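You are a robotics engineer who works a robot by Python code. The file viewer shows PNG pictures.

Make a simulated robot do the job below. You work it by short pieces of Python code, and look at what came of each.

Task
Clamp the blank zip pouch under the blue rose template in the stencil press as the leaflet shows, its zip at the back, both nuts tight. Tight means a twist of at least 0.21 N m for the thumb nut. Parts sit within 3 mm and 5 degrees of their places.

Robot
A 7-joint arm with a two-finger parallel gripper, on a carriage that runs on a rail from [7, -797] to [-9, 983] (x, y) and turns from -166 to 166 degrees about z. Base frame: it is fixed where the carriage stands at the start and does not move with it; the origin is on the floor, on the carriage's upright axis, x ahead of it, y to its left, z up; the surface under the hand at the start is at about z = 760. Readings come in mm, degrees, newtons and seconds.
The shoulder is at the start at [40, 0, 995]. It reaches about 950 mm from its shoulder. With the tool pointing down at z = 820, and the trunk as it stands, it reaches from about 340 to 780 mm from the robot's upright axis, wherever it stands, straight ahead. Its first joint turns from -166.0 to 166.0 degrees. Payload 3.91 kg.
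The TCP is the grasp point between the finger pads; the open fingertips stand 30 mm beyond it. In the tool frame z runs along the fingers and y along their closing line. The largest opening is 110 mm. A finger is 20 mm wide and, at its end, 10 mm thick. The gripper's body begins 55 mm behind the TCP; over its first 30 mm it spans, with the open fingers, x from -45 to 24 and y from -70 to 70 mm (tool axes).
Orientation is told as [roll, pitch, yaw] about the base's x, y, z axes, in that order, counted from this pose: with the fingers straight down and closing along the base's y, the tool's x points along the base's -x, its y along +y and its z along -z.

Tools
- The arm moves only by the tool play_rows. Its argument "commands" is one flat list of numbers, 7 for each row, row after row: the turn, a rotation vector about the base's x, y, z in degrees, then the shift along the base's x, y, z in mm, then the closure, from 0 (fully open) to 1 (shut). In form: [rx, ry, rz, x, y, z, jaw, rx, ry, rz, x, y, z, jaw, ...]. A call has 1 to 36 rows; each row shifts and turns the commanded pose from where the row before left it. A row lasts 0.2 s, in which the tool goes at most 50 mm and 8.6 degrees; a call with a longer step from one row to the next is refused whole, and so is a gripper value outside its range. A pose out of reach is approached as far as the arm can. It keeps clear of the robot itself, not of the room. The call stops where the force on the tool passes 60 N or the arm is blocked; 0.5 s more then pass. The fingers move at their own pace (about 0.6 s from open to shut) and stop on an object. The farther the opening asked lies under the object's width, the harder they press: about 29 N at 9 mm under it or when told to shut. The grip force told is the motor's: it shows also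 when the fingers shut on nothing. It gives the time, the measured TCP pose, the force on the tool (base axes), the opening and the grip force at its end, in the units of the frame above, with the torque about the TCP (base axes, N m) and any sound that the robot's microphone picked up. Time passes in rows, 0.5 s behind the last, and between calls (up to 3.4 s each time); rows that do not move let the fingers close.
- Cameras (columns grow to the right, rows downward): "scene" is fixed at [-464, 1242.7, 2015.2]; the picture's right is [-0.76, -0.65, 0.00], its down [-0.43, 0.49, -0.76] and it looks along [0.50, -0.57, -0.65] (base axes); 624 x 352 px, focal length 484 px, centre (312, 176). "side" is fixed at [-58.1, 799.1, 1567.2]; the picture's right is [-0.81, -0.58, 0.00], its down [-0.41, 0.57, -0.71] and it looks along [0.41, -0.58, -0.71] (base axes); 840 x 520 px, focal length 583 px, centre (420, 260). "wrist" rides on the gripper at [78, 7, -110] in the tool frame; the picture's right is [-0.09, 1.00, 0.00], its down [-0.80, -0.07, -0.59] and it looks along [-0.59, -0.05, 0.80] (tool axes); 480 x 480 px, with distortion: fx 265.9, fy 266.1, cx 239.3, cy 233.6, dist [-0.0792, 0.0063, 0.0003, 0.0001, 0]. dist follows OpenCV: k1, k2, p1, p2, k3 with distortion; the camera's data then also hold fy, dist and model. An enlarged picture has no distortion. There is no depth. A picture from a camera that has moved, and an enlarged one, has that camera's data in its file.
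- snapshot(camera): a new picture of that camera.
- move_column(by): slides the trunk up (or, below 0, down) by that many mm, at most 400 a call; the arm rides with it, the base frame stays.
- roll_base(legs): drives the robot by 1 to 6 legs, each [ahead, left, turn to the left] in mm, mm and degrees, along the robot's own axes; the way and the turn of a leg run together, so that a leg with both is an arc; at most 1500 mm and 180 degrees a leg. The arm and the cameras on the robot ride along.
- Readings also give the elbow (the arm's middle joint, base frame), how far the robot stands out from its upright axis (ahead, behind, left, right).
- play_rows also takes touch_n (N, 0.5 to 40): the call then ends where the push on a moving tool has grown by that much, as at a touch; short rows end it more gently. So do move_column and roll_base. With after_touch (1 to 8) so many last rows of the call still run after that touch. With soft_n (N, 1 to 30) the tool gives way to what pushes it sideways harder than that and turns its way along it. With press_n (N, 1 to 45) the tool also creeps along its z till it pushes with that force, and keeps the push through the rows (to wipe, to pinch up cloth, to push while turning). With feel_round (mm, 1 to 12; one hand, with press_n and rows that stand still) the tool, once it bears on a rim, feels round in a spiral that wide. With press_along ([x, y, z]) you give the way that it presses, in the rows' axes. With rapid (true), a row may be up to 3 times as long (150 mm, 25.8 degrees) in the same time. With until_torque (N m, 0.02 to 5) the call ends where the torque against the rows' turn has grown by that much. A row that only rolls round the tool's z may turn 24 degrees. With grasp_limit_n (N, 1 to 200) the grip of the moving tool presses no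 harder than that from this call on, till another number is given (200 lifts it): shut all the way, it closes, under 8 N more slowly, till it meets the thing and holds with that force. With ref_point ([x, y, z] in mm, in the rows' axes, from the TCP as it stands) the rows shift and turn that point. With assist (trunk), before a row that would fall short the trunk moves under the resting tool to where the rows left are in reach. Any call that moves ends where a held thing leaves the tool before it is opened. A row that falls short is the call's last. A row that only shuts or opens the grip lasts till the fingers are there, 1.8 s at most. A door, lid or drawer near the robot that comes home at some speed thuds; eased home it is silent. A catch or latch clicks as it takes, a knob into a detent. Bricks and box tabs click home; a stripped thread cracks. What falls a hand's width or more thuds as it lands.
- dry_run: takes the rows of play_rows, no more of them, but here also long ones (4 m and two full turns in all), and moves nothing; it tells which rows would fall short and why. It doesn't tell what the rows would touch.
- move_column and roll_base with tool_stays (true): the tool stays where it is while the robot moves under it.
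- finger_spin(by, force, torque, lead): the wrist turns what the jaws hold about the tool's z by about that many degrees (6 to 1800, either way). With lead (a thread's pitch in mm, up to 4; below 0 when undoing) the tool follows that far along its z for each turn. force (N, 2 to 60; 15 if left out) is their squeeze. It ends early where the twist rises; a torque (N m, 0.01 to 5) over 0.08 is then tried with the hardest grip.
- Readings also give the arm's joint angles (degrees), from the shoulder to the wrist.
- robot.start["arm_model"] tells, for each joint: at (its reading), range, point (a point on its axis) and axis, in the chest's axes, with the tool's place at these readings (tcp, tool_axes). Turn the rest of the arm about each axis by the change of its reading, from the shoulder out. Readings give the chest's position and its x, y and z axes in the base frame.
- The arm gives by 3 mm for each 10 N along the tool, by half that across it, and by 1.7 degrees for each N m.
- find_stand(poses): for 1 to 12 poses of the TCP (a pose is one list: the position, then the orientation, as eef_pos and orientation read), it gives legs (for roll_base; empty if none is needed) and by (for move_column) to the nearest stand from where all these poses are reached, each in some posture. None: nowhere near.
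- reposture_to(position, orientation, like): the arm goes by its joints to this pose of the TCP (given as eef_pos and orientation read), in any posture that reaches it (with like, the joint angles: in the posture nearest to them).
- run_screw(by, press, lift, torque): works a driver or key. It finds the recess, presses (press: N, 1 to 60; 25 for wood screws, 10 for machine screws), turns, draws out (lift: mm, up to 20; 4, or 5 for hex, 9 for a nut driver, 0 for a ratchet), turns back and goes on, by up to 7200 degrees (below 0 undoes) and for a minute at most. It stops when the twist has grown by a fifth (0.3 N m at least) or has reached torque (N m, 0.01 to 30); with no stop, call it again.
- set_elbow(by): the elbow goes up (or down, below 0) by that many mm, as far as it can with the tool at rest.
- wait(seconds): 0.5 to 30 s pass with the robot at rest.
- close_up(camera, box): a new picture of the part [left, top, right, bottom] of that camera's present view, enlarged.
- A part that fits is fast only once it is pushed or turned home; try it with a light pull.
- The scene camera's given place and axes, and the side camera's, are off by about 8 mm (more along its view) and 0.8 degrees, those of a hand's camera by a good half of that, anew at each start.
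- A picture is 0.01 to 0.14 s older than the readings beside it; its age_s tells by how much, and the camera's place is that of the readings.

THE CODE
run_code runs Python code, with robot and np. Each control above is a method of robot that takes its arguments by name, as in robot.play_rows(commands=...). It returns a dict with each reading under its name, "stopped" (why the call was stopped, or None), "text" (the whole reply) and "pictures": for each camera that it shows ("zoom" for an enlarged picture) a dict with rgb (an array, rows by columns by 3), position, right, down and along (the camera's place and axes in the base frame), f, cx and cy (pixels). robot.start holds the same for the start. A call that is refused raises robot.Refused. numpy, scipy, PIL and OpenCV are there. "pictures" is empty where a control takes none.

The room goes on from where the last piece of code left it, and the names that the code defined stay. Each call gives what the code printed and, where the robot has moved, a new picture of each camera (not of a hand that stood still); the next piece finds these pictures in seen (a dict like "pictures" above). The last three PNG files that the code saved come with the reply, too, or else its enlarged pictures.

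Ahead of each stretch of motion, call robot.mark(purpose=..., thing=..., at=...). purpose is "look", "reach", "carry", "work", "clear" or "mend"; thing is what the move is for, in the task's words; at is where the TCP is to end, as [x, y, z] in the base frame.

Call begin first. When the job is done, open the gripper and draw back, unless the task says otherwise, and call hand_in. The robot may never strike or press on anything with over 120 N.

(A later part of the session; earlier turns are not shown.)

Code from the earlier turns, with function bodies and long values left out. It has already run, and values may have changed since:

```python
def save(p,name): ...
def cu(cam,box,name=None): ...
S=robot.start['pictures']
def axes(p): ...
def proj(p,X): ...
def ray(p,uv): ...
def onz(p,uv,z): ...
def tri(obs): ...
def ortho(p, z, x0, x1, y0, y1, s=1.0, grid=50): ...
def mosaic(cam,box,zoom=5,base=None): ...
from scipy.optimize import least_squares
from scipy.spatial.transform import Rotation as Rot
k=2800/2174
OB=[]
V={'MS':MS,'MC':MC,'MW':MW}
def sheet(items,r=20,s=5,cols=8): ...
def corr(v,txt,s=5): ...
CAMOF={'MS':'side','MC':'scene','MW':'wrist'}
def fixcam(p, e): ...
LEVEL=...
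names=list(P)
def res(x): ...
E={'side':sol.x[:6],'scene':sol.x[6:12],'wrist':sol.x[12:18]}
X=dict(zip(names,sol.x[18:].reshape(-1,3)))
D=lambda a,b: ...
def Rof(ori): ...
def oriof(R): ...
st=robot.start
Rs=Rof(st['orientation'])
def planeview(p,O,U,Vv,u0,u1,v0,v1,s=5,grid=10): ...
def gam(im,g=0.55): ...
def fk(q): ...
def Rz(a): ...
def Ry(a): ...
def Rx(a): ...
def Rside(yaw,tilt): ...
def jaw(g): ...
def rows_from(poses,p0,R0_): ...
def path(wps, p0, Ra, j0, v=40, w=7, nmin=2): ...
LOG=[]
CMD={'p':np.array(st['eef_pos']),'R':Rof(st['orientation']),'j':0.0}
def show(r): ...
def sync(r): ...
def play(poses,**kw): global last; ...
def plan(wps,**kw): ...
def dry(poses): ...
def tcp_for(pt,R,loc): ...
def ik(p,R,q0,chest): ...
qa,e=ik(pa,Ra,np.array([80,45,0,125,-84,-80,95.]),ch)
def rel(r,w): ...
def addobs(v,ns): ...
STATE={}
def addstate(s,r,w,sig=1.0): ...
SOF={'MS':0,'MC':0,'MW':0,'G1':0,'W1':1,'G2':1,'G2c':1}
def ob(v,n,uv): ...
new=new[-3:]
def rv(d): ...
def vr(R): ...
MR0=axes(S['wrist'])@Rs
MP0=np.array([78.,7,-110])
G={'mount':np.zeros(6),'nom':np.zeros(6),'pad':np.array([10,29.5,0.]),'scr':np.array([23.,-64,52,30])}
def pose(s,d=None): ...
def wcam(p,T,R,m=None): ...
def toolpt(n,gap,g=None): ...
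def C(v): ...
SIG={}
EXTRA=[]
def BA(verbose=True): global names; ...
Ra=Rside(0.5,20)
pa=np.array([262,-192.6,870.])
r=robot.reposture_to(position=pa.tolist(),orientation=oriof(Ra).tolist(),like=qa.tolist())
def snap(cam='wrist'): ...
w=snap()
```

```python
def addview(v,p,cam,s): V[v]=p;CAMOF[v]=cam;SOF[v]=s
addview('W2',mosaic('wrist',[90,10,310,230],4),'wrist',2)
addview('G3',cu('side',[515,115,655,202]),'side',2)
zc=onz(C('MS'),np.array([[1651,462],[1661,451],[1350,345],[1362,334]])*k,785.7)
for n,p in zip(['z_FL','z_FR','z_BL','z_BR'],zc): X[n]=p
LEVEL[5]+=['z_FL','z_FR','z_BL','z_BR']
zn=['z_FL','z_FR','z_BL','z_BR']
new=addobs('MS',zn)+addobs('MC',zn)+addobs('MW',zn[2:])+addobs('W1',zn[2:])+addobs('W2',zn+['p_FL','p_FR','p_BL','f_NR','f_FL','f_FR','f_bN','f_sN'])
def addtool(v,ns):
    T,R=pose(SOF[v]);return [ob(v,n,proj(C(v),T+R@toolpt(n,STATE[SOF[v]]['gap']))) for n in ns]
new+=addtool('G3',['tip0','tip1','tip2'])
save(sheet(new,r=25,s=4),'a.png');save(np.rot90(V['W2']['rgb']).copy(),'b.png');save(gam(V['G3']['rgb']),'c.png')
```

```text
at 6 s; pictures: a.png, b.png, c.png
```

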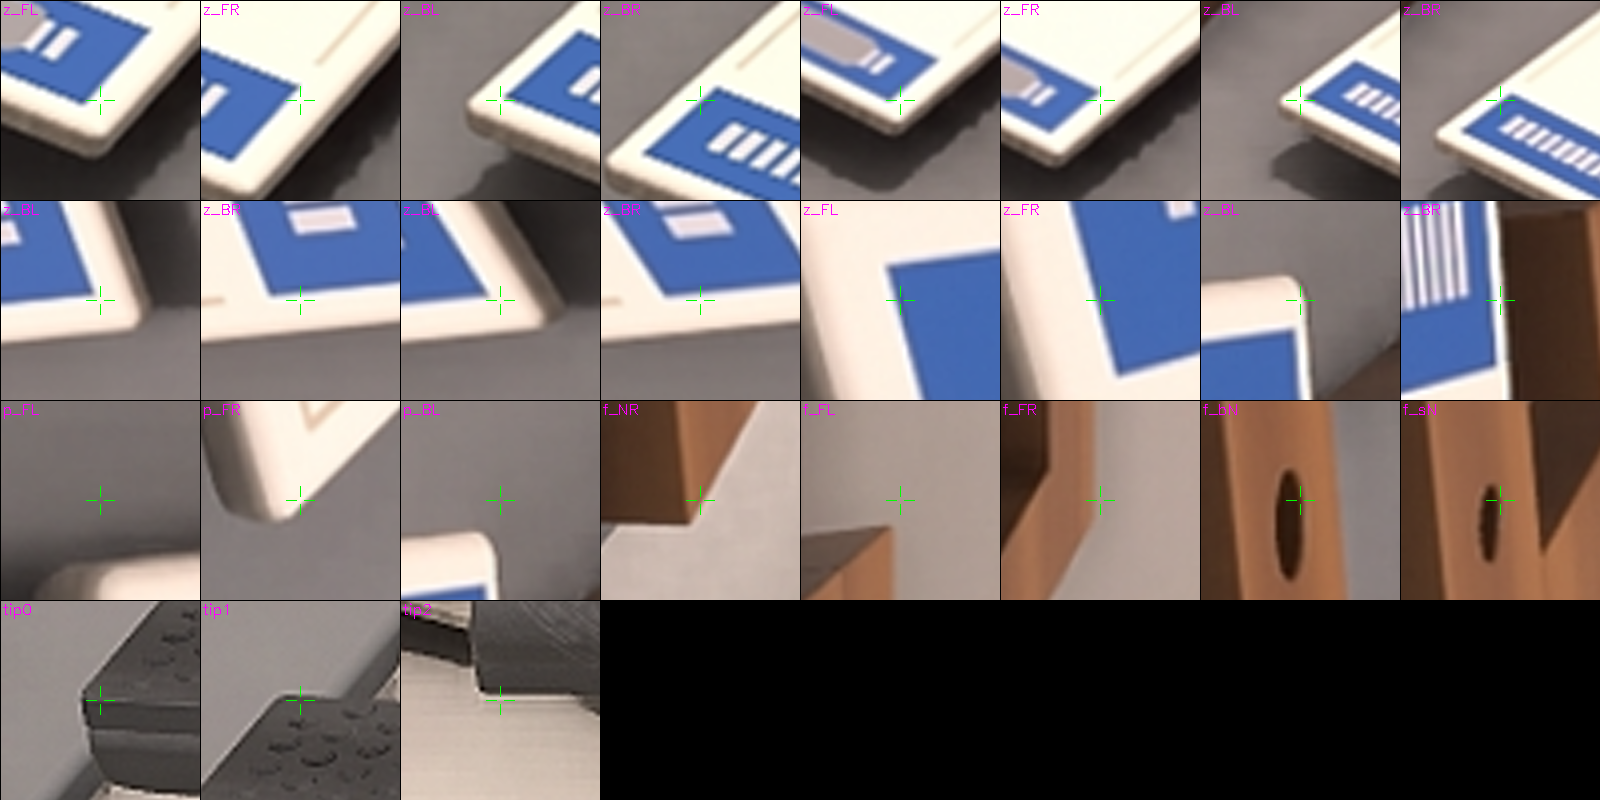

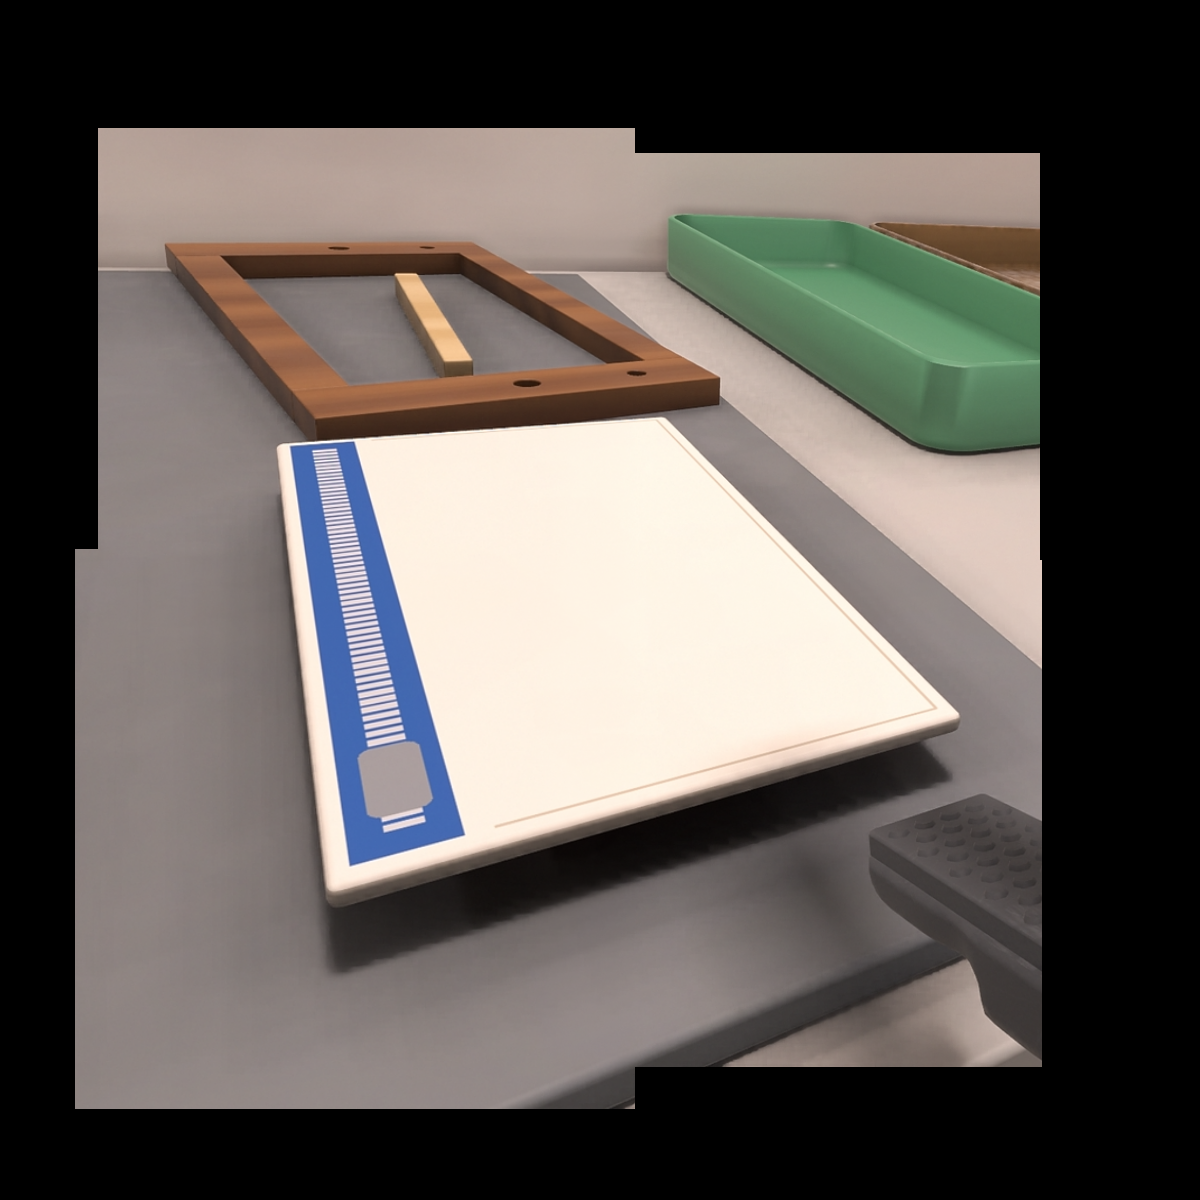

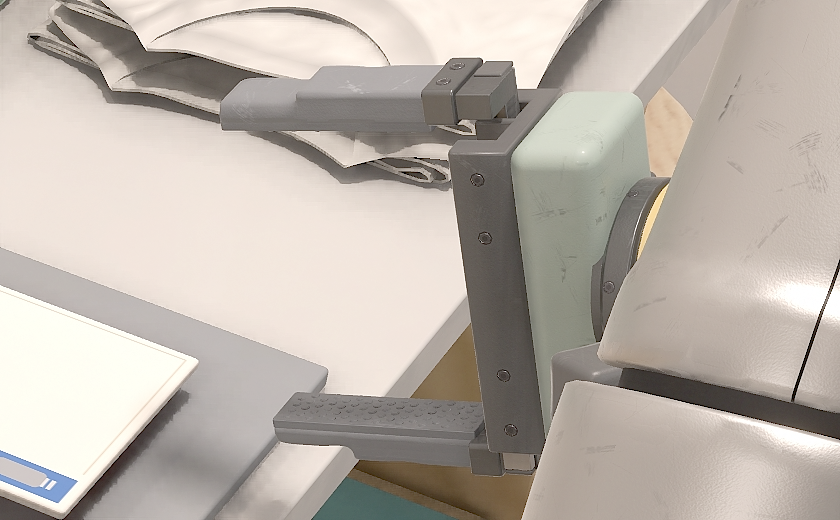

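```python
corr('MS','z_FL(-15,5) z_FR(0,-13) z_BL(5,-3) z_BR(13,-13)',s=4)
corr('MC','z_FL(-9,0) z_FR(0,-9) z_BL(6,-3) z_BR(12,-7)',s=4)
corr('MW','z_BL(-7,-6) z_BR(-29,-5)',s=4)
corr('W1','z_BL(-12,-4) z_BR(-34,-3)',s=4)
corr('W2','z_FL(-13,-34) z_FR(17,77) z_BL(-5,29) z_BR(-4,66) p_FL(-8,60) p_FR(-17,26) p_BL(-7,31) f_NR(-9,25) f_FL(-8,26) f_FR(-7,21) f_bN(-10,25) f_sN(-10,24)',s=4)
corr('G3','tip0(-20,-1) tip1(-19,-5) tip2(-19,-8)',s=4)
for i,uv in enumerate([(511,430),(503,375),(485.3,238),(477,179.5)]): ob('G3','scr%d'%i,uv)
# joint-based kinematics as a further measurement
def chest_of(s):
    c=np.array(STATE[s]['chest']);cs_=np.array([r['chest position'] for _,r in LOG if np.linalg.norm(np.array(r['chest position'])-c)<5]+([c] if s==0 else []))
    return cs_.mean(0),len(cs_)
def ex_fk(XX,PS):
    out=[]
    for s,(T,R) in PS.items():
        z=STATE[s]
        if 'fk' not in z: z['fk']=fk(z['q'])[:2]
        out+=list((T-z['fk'][0]-CH[s])/0.8)+list(vr(R@z['fk'][1].T)/0.12)
    return out
EXTRA[:]=[ex_fk]
def BA2():
    global CH
    CH={s:chest_of(s)[0] for s in STATE};BA()
BA2()
for n in ['studR','studL','nutR','t_bR','f_bN','b_BR','m_FR']+zn+['p_FL','p_FR','p_BL','p_BR']: print(n,X[n])
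save(planeview(C('W2'),[X['p_FL'][0],X['p_FL'][1],0],(X['p_FR']-X['p_FL'])/110,[0,0,-1],-20,130,-800,-755,s=10,grid=5),'a.png')
u=X['f_NR']-X['f_NL'];u/=np.linalg.norm(u)
save(planeview(C('W2'),[X['f_NL'][0],X['f_NL'][1],0],u,[0,0,-1],-5,145,-795,-755,s=10,grid=5),'b.png')
save(planeview(C('MS'),[X['m_FL'][0],X['m_FL'][1],0],[1,0.009,0],[0,0,-1],-20,130,-790,-745,s=10,grid=5),'c.png')
```

```text
state 0 [ 485.74   72.46 1083.13] [ 0.03 -0.04 -0.11  0.24 -1.24  0.33] [ 0.08  0.06 -0.01 -1.    0.05 -0.15]
state 1 [ 483.88  253.62 1082.91] [ 0.01 -0.03 -0.13  0.58 -0.28  0.91] [-0.04 -0.01  0.   -0.26 -1.05 -0.97]
state 2 [ 261.08 -192.11  870.32] [ 0.    0.02 -0.01  0.28 -0.01  0.62] [-0.02 -0.   -0.02 -0.28 -0.34 -1.01]
cost 61.183204721804465 469 {'side': array([0.21, 0.21, 0.32, 1.65, 1.22, 7.14]), 'scene': array([ -0.43,   0.33,  -0.37,  10.56,  -3.64, -11.76])} {'mount': array([-0.42, -0.45, -0.09, -5.16, -2.71,  0.99]), 'nom': array([-0.1 , -0.09,  0.05, -0.15,  0.23, -0.13]), 'pad': array([ 9.68, 29.68,  0.85]), 'scr': array([ 23.41, -64.34,  45.95,  25.18])}
studR [405.17 -13.24 814.96]
studL [402.95 246.74 814.95]
nutR [582.96 112.27 786.53]
t_bR [447.08 357.19 770.71]
f_bN [ 577.3  -194.26  781.47]
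b_BR [495.11 -42.03 786.91]
m_FR [ 284.26 -276.61  766.44]
z_FL [ 320.26 -122.29  786.27]
z_FR [ 320.46 -137.72  786.23]
z_BL [ 512.19 -120.68  786.28]
z_BR [ 512.4  -135.94  786.23]
p_FL [ 315.99 -118.64  786.2 ]
p_FR [ 317.12 -228.06  786.23]
p_BL [ 515.61 -117.16  786.19]
p_BR [ 516.44 -226.6   786.23]
at 6 s; pictures: a.png, b.png, c.png
```

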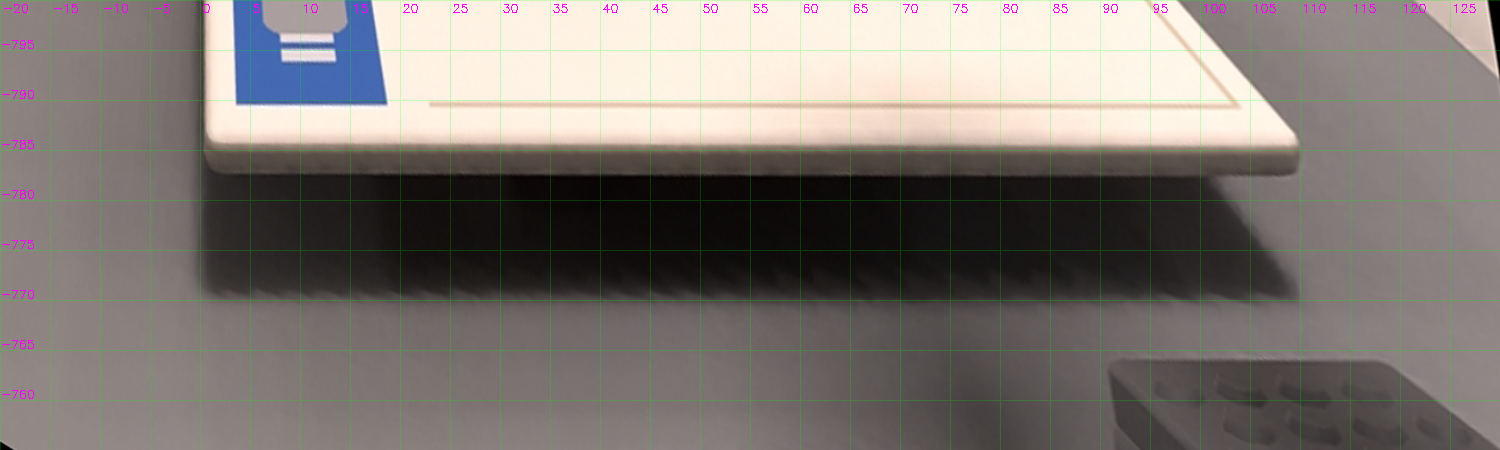

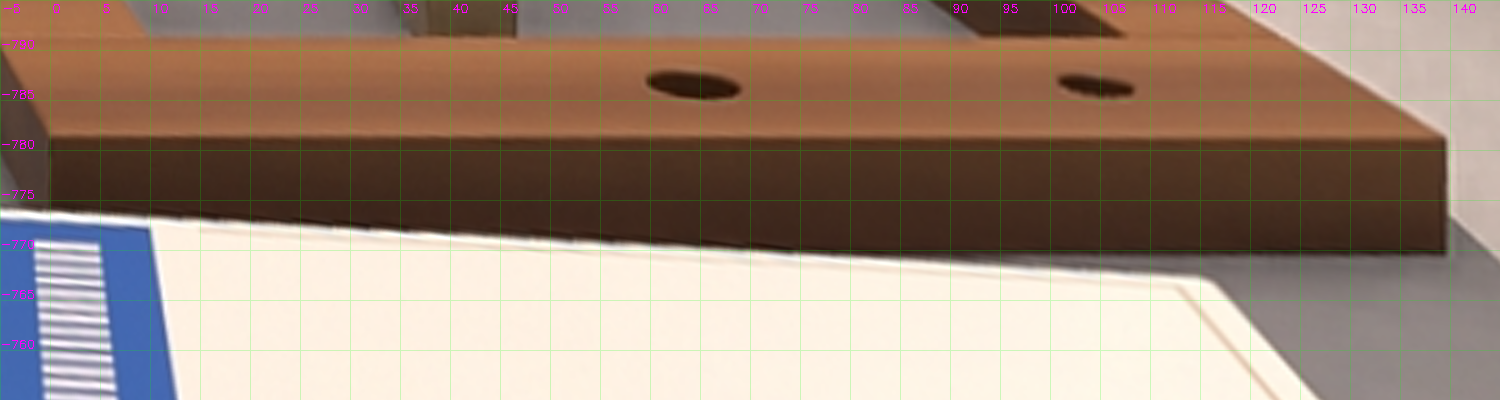

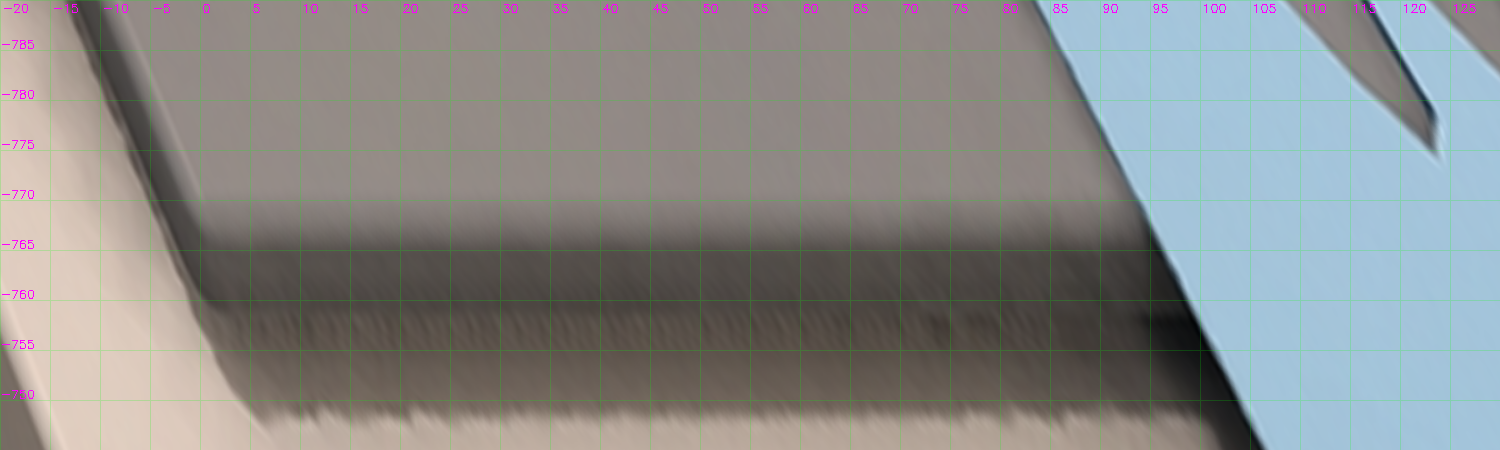

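```python
Rp=Rside(0.5,11)
p1=tcp_for([309,-193.4,783.0],Rp,[0,-8,30])
poses=plan([(p1,Rp,jaw(16))],v=18,w=4)
poses=[(p,R,jaw(16)) for p,R,j in poses]
poses=[(CMD['p']+(poses[0][0]-CMD['p'])*0.3,CMD['R'],jaw(16))]+poses
print([round((p+R@[0,-65,30])[2]) for p,R,j in poses],p1)
dry(poses)
```

```text
[797, 793, 781, 763, 745, 733, 727] [ 281.08 -193.64  796.58]
7 every row is in reach
at 6 s; pictures: scene, wrist, side
```

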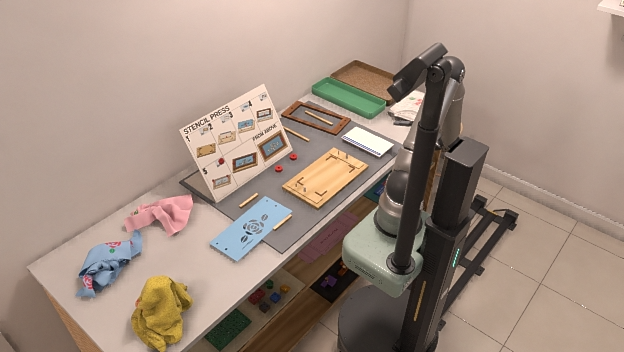

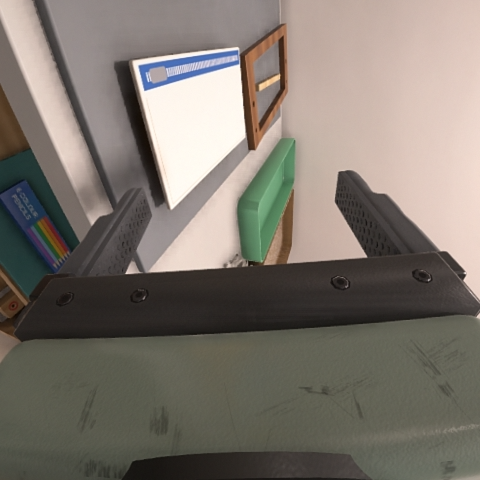

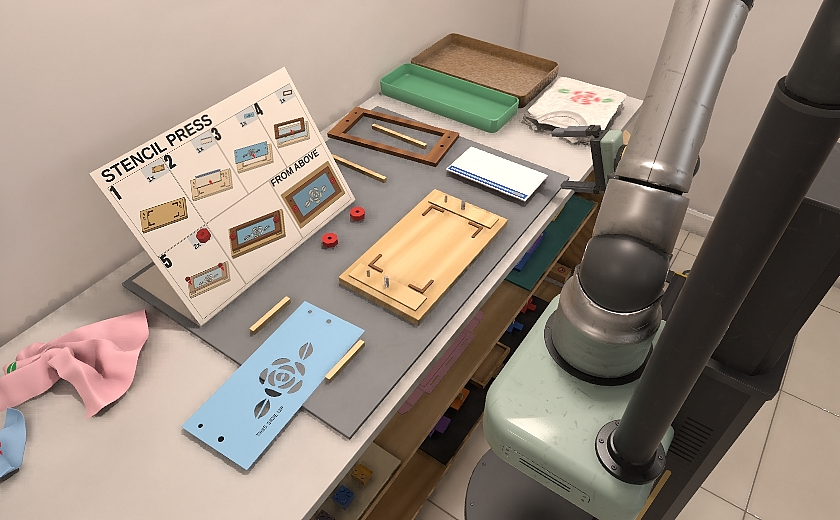

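```python
robot.mark(purpose='reach',thing='blank zip pouch',at=[302,-193.5,795])
poses=[(p,R,jaw(16)) for p,R,j in plan([(p1,Rp,jaw(16))],v=13,w=4)]
r=play(poses);w=snap();rel(r,w);addstate(3,r,w)
addview('W3',mosaic('wrist',[180,20,300,250],5),'wrist',3)
addview('G4',cu('side',[480,140,620,227]),'side',3)
new=addobs('W3',zn+['p_FL','f_FL'])+addtool('W3',['tip0','tip1','tip2'])+addtool('G4',['tip0','tip2','scr1','scr2','scr3'])
save(gam(sheet(new,r=25,s=4),0.7),'a.png');save(gam(np.rot90(V['W3']['rgb']).copy(),0.7),'b.png');save(gam(V['G4']['rgb']),'c.png')
```

```text
{'stopped': None, 'clock': 7.5, 'eef_pos': [279.7, -192.6, 795.2], 'orientation': [79.0, -0.2, -89.7], 'ft_force': [0.6, -0.7, -1.0], 'moment': [-0.01, -0.03, 0.02], 'finger_gap': 16.1, 'finger_force': 0.0, 'joint angles': [81.7, 53.2, -2.3, 124.9, -83.5, -80.7, 92.0], 'elbow': [83.8, -143.7, 1193.0], 'chest position': [-2.2, 181.3, 995.3]}
["joints allow a turn about the tool's z of: [80.0, -270.0]"]
cmd [ 281.08 -193.64  796.58] err [-1.38  1.04 -1.38] [-0.2 -0.  -0.2]
cam in tool [  78.65    9.   -109.21] fk-eef [-0.42 -0.31  0.29] [ 0.04 -0.09 -0.19]
at 7 s; pictures: scene, wrist, side, a.png, b.png, c.png
```

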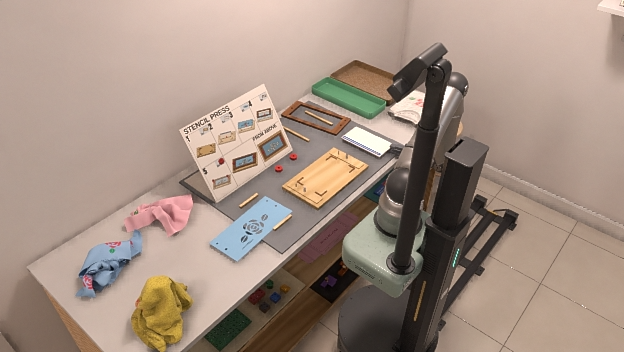

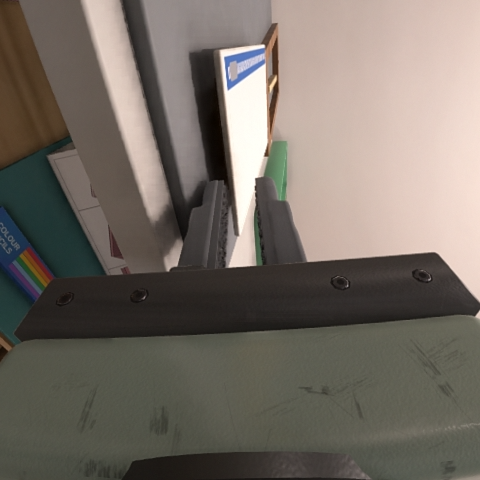

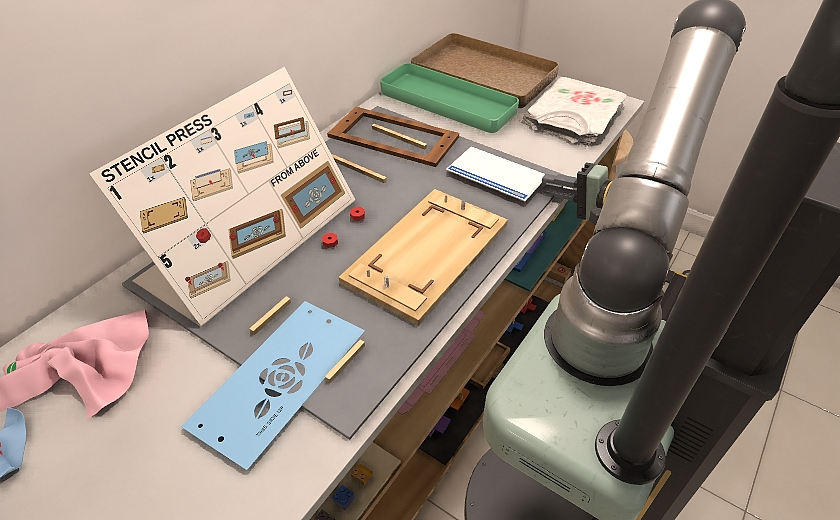

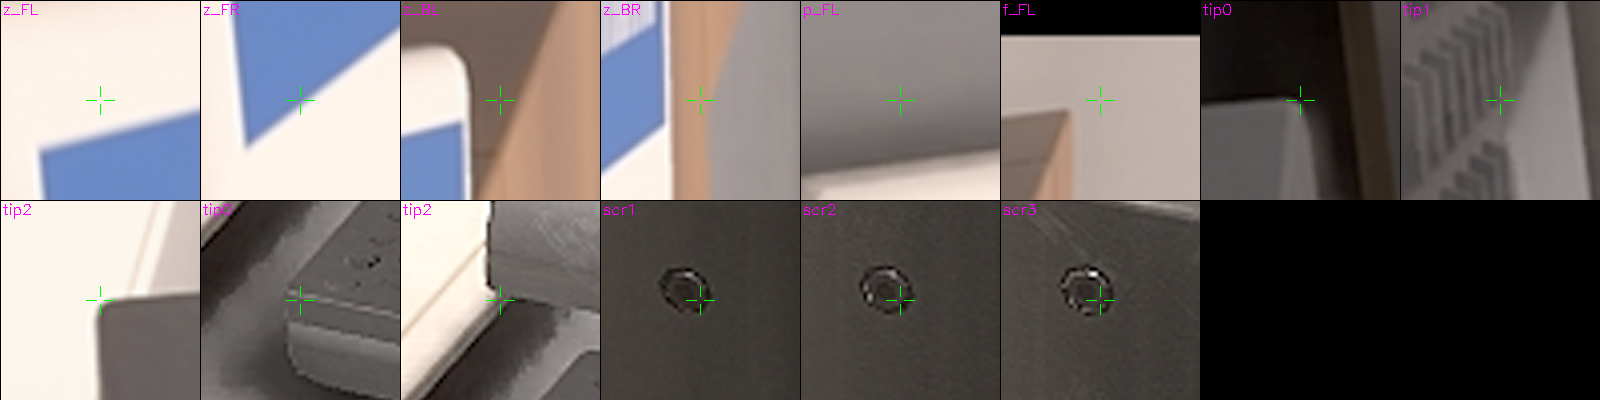

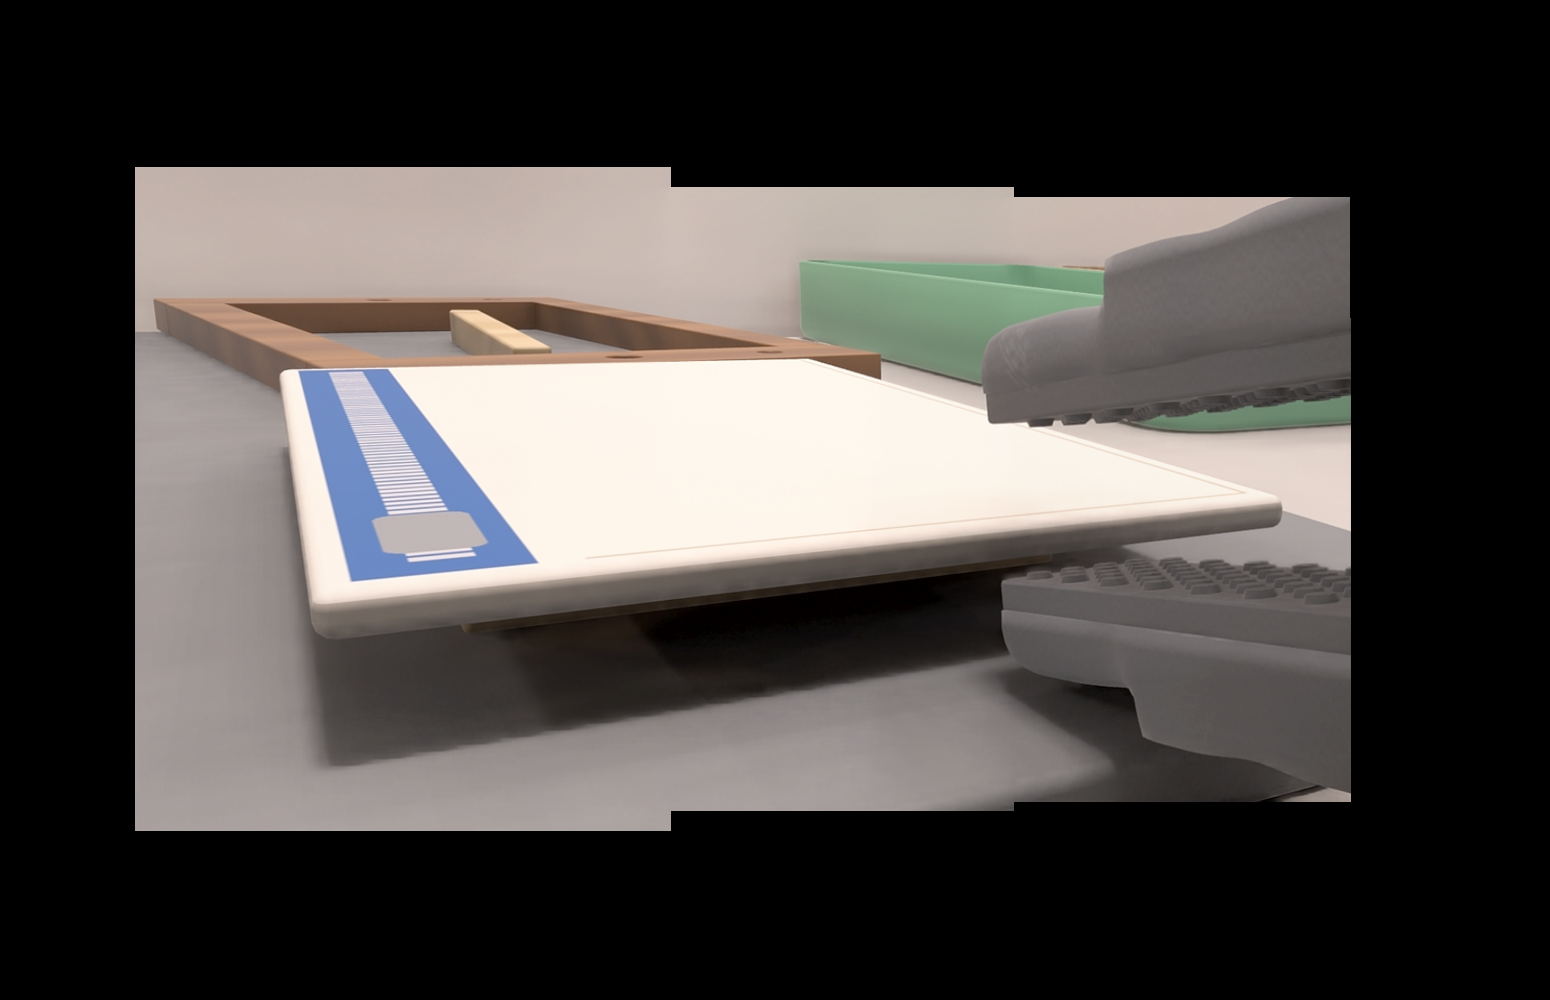

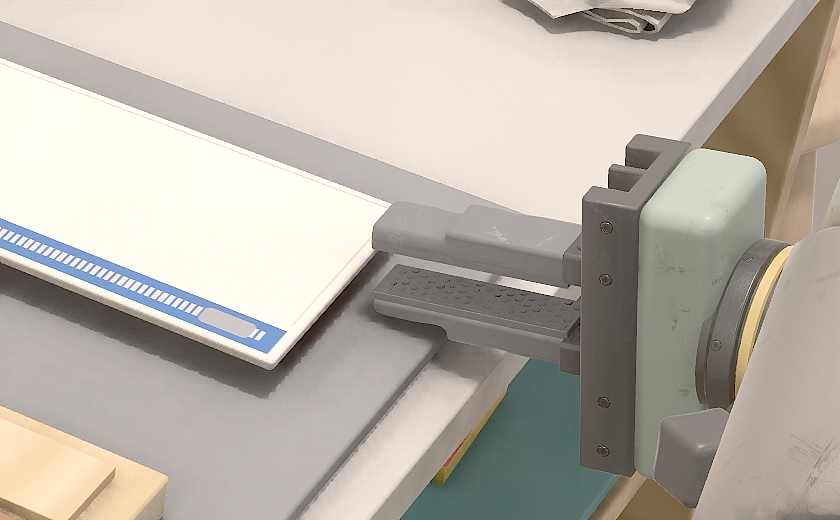

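```python
def drop(v,ns): OB[:]=[o for o in OB if not(o[0]==v and o[1] in ns)]
drop('W3',['p_FL','tip1'])
corr('W3','z_FL(-61,50) z_FR(-55,50) z_BL(-37,21) z_BR(-34,25) f_FL(-29,10) tip0(3,-4) tip2(-4,4)',s=4)
corr('G4','tip0(-12,-8) tip2(-13,-12) scr1(-15,-10) scr2(-14,-10) scr3(-13,-10)',s=4)
BA2()
T,R=pose(3);print(oriof(R))
for n in ['studR','studL']+zn+['p_FL','p_FR','f_NL','t_bR']: print(n,X[n])
print('pad tip',T+R@[0,-8.05,30],'outer',T+R@[0,-18.05,30],'step',T+R@[0,-23.05,2])
save(gam(planeview(C('W3'),[0,T[1]+10,0],[-1,0,0],[0,0,-1],-340,-250,-815,-760,s=12,grid=5)),'a.png')
```

```text
state 0 [ 485.68   72.26 1083.12] [ 0.02 -0.05 -0.12  0.18 -1.44  0.32] [ 0.08  0.06 -0.01 -1.11  0.04 -0.23]
state 1 [ 483.85  253.5  1082.91] [-0.   -0.04 -0.15  0.55 -0.4   0.91] [-0.04 -0.01  0.   -0.32 -0.98 -1.03]
state 2 [ 260.71 -192.41  870.08] [-0.    0.04 -0.04 -0.09 -0.31  0.38] [-0.03 -0.   -0.03 -0.5  -0.57 -1.09]
state 3 [ 280.41 -192.05  796.06] [ 0.04 -0.12 -0.05  0.71  0.55  0.86] [ 0.01  0.    0.01 -0.44 -0.16 -0.72]
cost 70.3495698859066 511 {'side': array([0.2 , 0.23, 0.33, 1.51, 1.22, 6.87]), 'scene': array([ -0.44,   0.35,  -0.36,  10.23,  -3.85, -12.44])} {'mount': array([-0.44, -0.46, -0.1 , -5.17, -2.73,  1.09]), 'nom': array([-0.11, -0.11,  0.06, -0.12,  0.39, -0.08]), 'pad': array([ 9.67, 29.84,  0.85]), 'scr': array([ 23.37, -64.2 ,  45.98,  25.19])}
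[ 79.12  -0.16 -89.75]
studR [405.01 -13.43 814.69]
studL [402.86 246.63 814.68]
z_FL [ 320.07 -122.57  785.94]
z_FR [ 320.26 -138.04  785.9 ]
z_BL [ 512.06 -120.97  785.92]
z_BR [ 512.29 -136.34  785.88]
p_FL [ 315.8  -118.93  785.86]
p_FR [ 316.9  -228.4   785.89]
f_NL [ 549.93 -128.28  781.08]
t_bR [447.04 357.14 770.41]
pad tip [ 308.35 -191.96  782.49] outer [ 306.46 -192.    772.67] step [ 278.02 -192.12  773.04]
at 7 s; pictures: a.png
```

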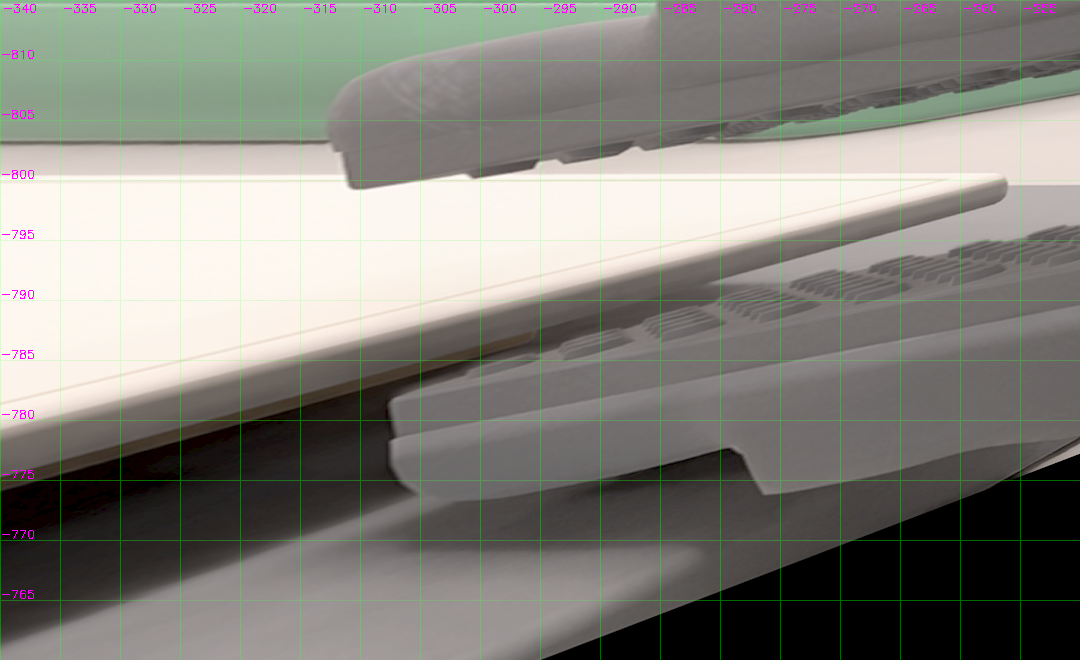

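```python
p0=CMD['p'].copy()
poses=[(p0+d,Rp,jaw(16)) for d in ([1.5,-0.6,-1.5],[4,-1.2,-2.8],[8.5,-1.2,-2.9],[13,-1.2,-2.9],[17.5,-1.2,-2.9],[21,-1.2,-2.9])]
r=play(poses,touch_n=4);w=snap();rel(r,w);addstate(4,r,w)
addview('W4',mosaic('wrist',[180,20,300,250],5),'wrist',4)
addview('G5',cu('side',[440,135,620,246]),'side',4)
new=addtool('G5',['scr1','scr2','scr3'])+[['G5',n,proj(C('G5'),X[n])] for n in zn]
save(gam(sheet(new,r=25,s=4),0.7),'a.png');save(gam(np.rot90(V['W4']['rgb']).copy(),0.7),'b.png')
```

```text
{'stopped': None, 'clock': 9.7, 'eef_pos': [302.9, -194.9, 793.8], 'orientation': [78.9, -0.2, -89.7], 'ft_force': [-0.3, 0.3, 0.3], 'moment': [0.04, -0.02, 0.01], 'finger_gap': 16.1, 'finger_force': 0.2, 'joint angles': [79.9, 53.6, -0.8, 123.8, -81.0, -79.3, 92.6], 'elbow': [95.7, -144.4, 1189.0], 'chest position': [-3.2, 181.7, 995.2]}
["joints allow a turn about the tool's z of: [80.0, -270.0]"]
cmd [ 302.08 -194.84  793.68] err [ 0.82 -0.06  0.12] [-0.2  0.1 -0.2]
cam in tool [  78.66    7.3  -110.16] fk-eef [-2.76 -0.16 -0.31] [ 0.08 -0.18 -0.14]
at 10 s; pictures: scene, wrist, side, a.png, b.png
```

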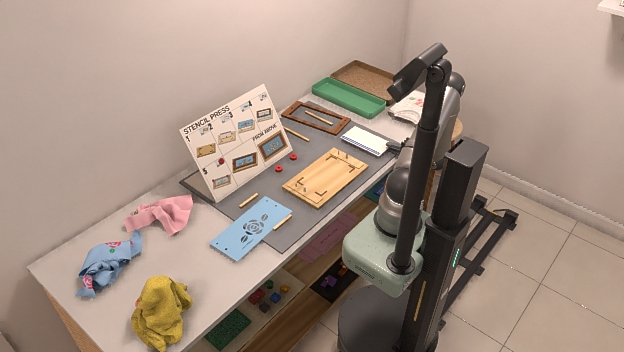

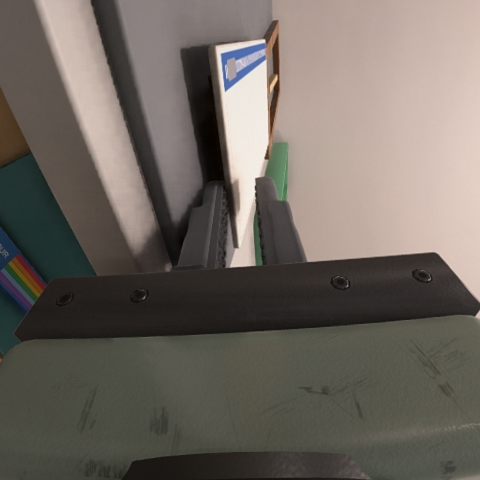

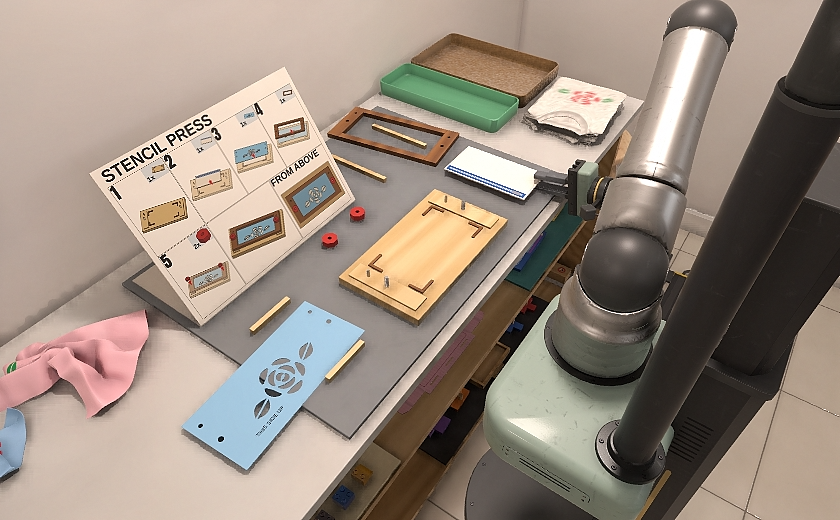

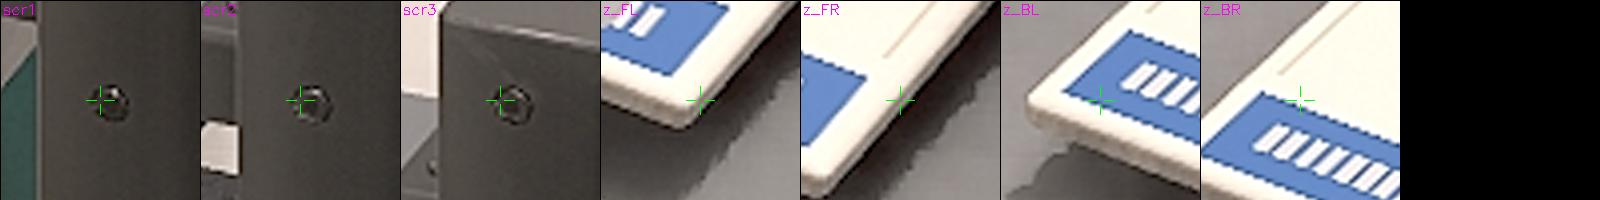

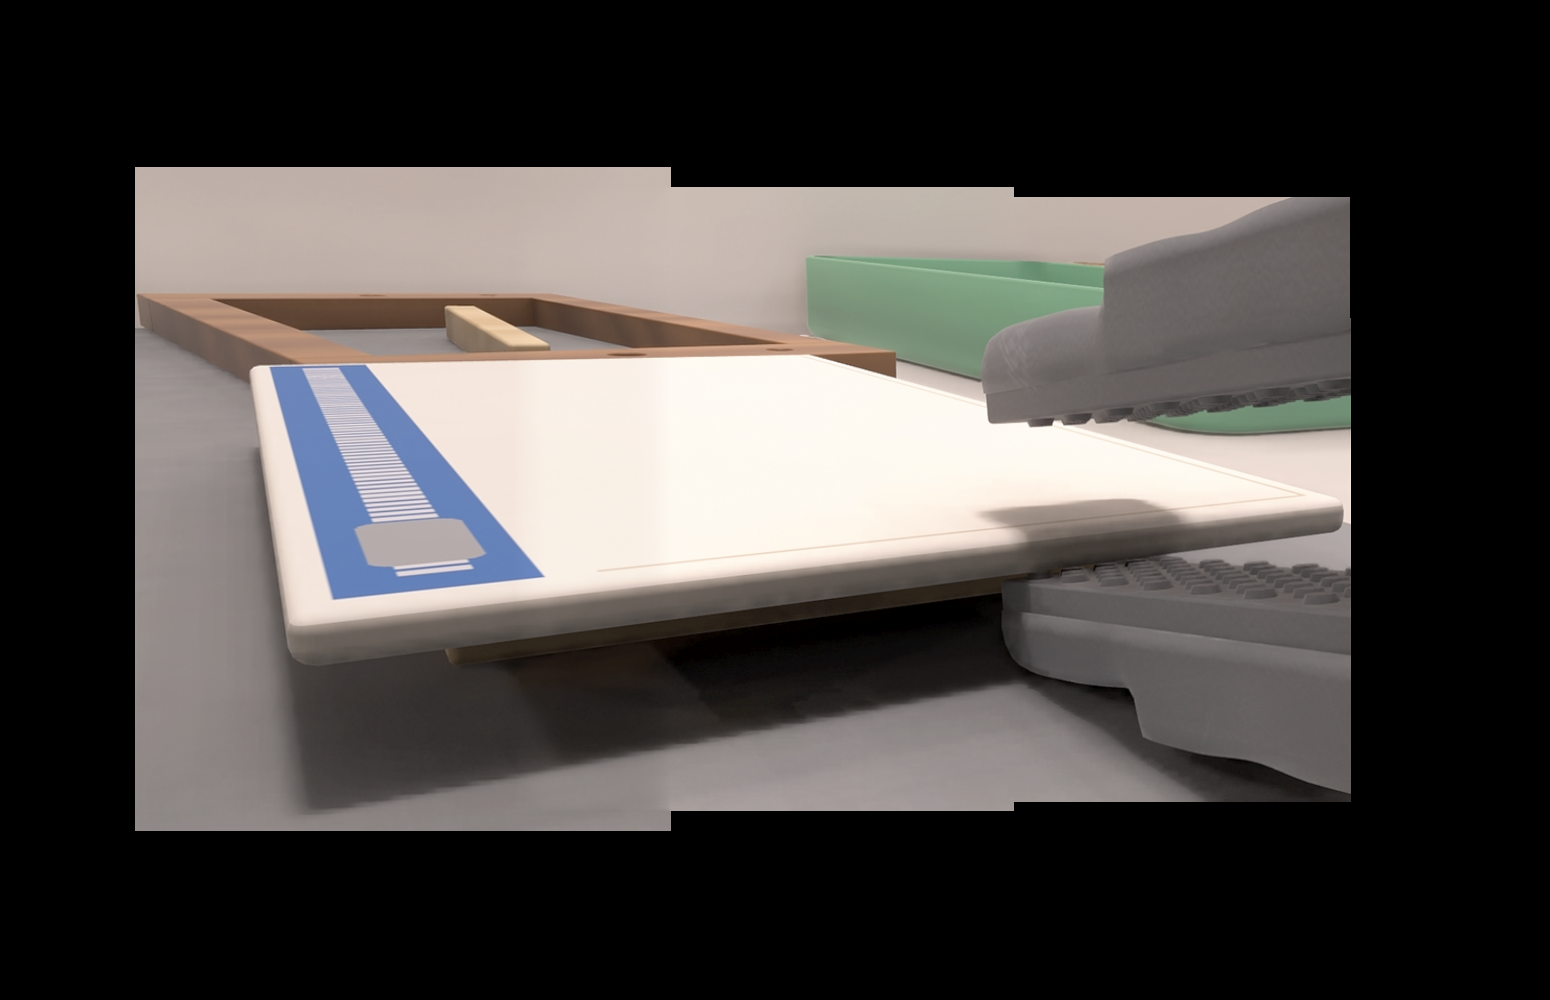

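```python
corr('G5','scr1(10,4) scr2(12,5) scr3(13,5)',s=4)
def unrot(v,uv): return np.array([V[v]['rgb'].shape[1]-1-uv[1],uv[0]],float)
ob('W4','f_bN',unrot('W4',(626.5,354)));ob('W4','f_sN',unrot('W4',(779,349)));ob('W4','f_NR',unrot('W4',(895.5,352)))
def locate(s,prior=None):
    z=STATE[s];o_=[o for o in OB if SOF[o[0]]==s];a,b,_=fk(z['q']);ch=chest_of(s)[0]
    def f(d):
        T,R=pose(s,d);r=list(d/[.12,.12,.12,.8,.8,.8])+list((T-a-ch)/0.8)+list(vr(R@b.T)/0.12)
        for v,n,uv in o_:
            c=wcam(V[v],T,R) if CAMOF[v]=='wrist' else C(v)
            pt=X[n] if n in X else T+R@toolpt(n,z['gap'])
            r+=list((proj(c,pt)-uv)/np.hypot(0.5,0.1*c['f']/np.linalg.norm(pt-c['position'])))
        return np.array(r)
    so=least_squares(f,z['d'],loss='soft_l1',f_scale=2);z['d']=so.x;T,R=pose(s)
    print('state',s,T,oriof(R),'vs cmd',T-CMD['p'],vr(R@CMD['R'].T),'vs fk',T-a-ch,'res',np.abs(so.fun[12:]).max() if len(so.fun)>12 else 0);return T,R
def fitobj(model,obs,x0=None,flat=None):
    cams={v:C(v) for v,_,_ in obs}
    def f(x):
        r=np.concatenate([proj(cams[v],rv(x[:3])@model[n]+x[3:])-np.array(uv) for v,n,uv in obs])
        if flat is not None: r=np.r_[r,rv(x[:3])[:2,2]*5000,(x[5]-flat)*20]
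        return r
    so=least_squares(f,x0,loss='soft_l1');print('fit res',so.fun.round(1));return so.x[3:],rv(so.x[:3])
T,R=locate(4)
pc=np.mean([X[n] for n in ['p_FL','p_FR','p_BL','p_BR']],0);d=X['z_BL']+X['z_BR']-X['z_FL']-X['z_FR'];py=np.degrees(np.arctan2(d[1],d[0]))
PM={n:Rz(py).T@(X[n]-pc) for n in zn+['p_FL','p_FR','p_BL','p_BR']};print(pc,py,PM)
obs=[('G5',n,proj(C('G5'),X[n])+np.array(d)/4) for n,d in zip(zn,[(-29,-23),(-33,-24),(-38,-7),(-38,-8)])]+[('W4',n,unrot('W4',uv)) for n,uv in zip(zn,[(332.5,599.5),(544.5,576),(269.5,366),(365,364.5)])]
c,Ro=fitobj(PM,obs,np.r_[0,0,py,pc]);print(c,vr(Ro),'in tool',(c-T)@R)
```

```text
state 4 [ 301.64 -195.21  793.7 ] [ 79.02  -0.19 -89.75] vs cmd [-0.44 -0.37  0.02] [-0.19 -0.02 -0.25] vs fk [0.73 0.27 0.2 ] res 1.084371187946894
[ 416.12 -172.94  785.87] 0.4918432673935977 {'z_FL': array([-95.62,  51.2 ,   0.07]), 'z_FR': array([-95.55,  35.72,   0.03]), 'z_BL': array([96.38, 51.14,  0.05]), 'z_BR': array([96.49, 35.78,  0.01]), 'p_FL': array([-99.85,  54.87,  -0.01]), 'p_FR': array([-99.69, -54.61,   0.02]), 'p_BL': array([99.84, 54.61, -0.02]), 'p_BR': array([ 99.7 , -54.87,   0.02])}
fit res [-0.2  0.2  0.4  0.2  0.1  0.2 -0.3  0.2  0.2  0.2 -0.1 -0.2 -0.2  0.1  0.4 -0. ]
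[ 421.45 -173.04  786.09] [-0.29  0.1   1.33] in tool [ 21.68  15.43 119.15]
at 10 s; pictures: none, as the robot has not moved
```

```python
p0=CMD['p'].copy()
robot.mark(purpose='reach',thing='blank zip pouch',at=(p0+[6,0,-1.3]).tolist())
poses=[(p0+d,Rp,jaw(16)) for d in ([0,0,-1.3],[1,0,-1.3],[3.5,0,-1.3],[6,0,-1.3])]
r=play(poses);w=snap();addstate(5,r,w)
addview('W5',mosaic('wrist',[180,20,300,250],5),'wrist',5)
addview('G6',cu('side',[440,135,620,246]),'side',5)
new=addtool('G6',['scr1','scr2','scr3'])+[['G6',n,proj(C('G6'),Ro@PM[n]+c)] for n in zn]
save(gam(sheet(new,r=25,s=4),0.7),'a.png');save(gam(np.rot90(V['W5']['rgb']).copy(),0.7),'b.png')
```

```text
{'stopped': None, 'clock': 10.9, 'eef_pos': [307.3, -195.4, 792.5], 'orientation': [79.0, -0.2, -89.8], 'ft_force': [-3.6, 0.0, 3.0], 'moment': [-0.01, 0.02, 0.01], 'finger_gap': 15.6, 'finger_force': 0.2, 'joint angles': [79.5, 53.8, -0.5, 123.5, -80.4, -79.0, 92.6], 'elbow': [101.1, -141.4, 1187.3], 'chest position': [-3.5, 181.8, 995.3]}
["joints allow a turn about the tool's z of: [80.0, -270.0]"]
cmd [ 308.08 -194.84  792.38] err [-0.78 -0.56  0.12] [-0.2 -0.  -0.3]
at 11 s; pictures: scene, wrist, side, a.png, b.png
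```

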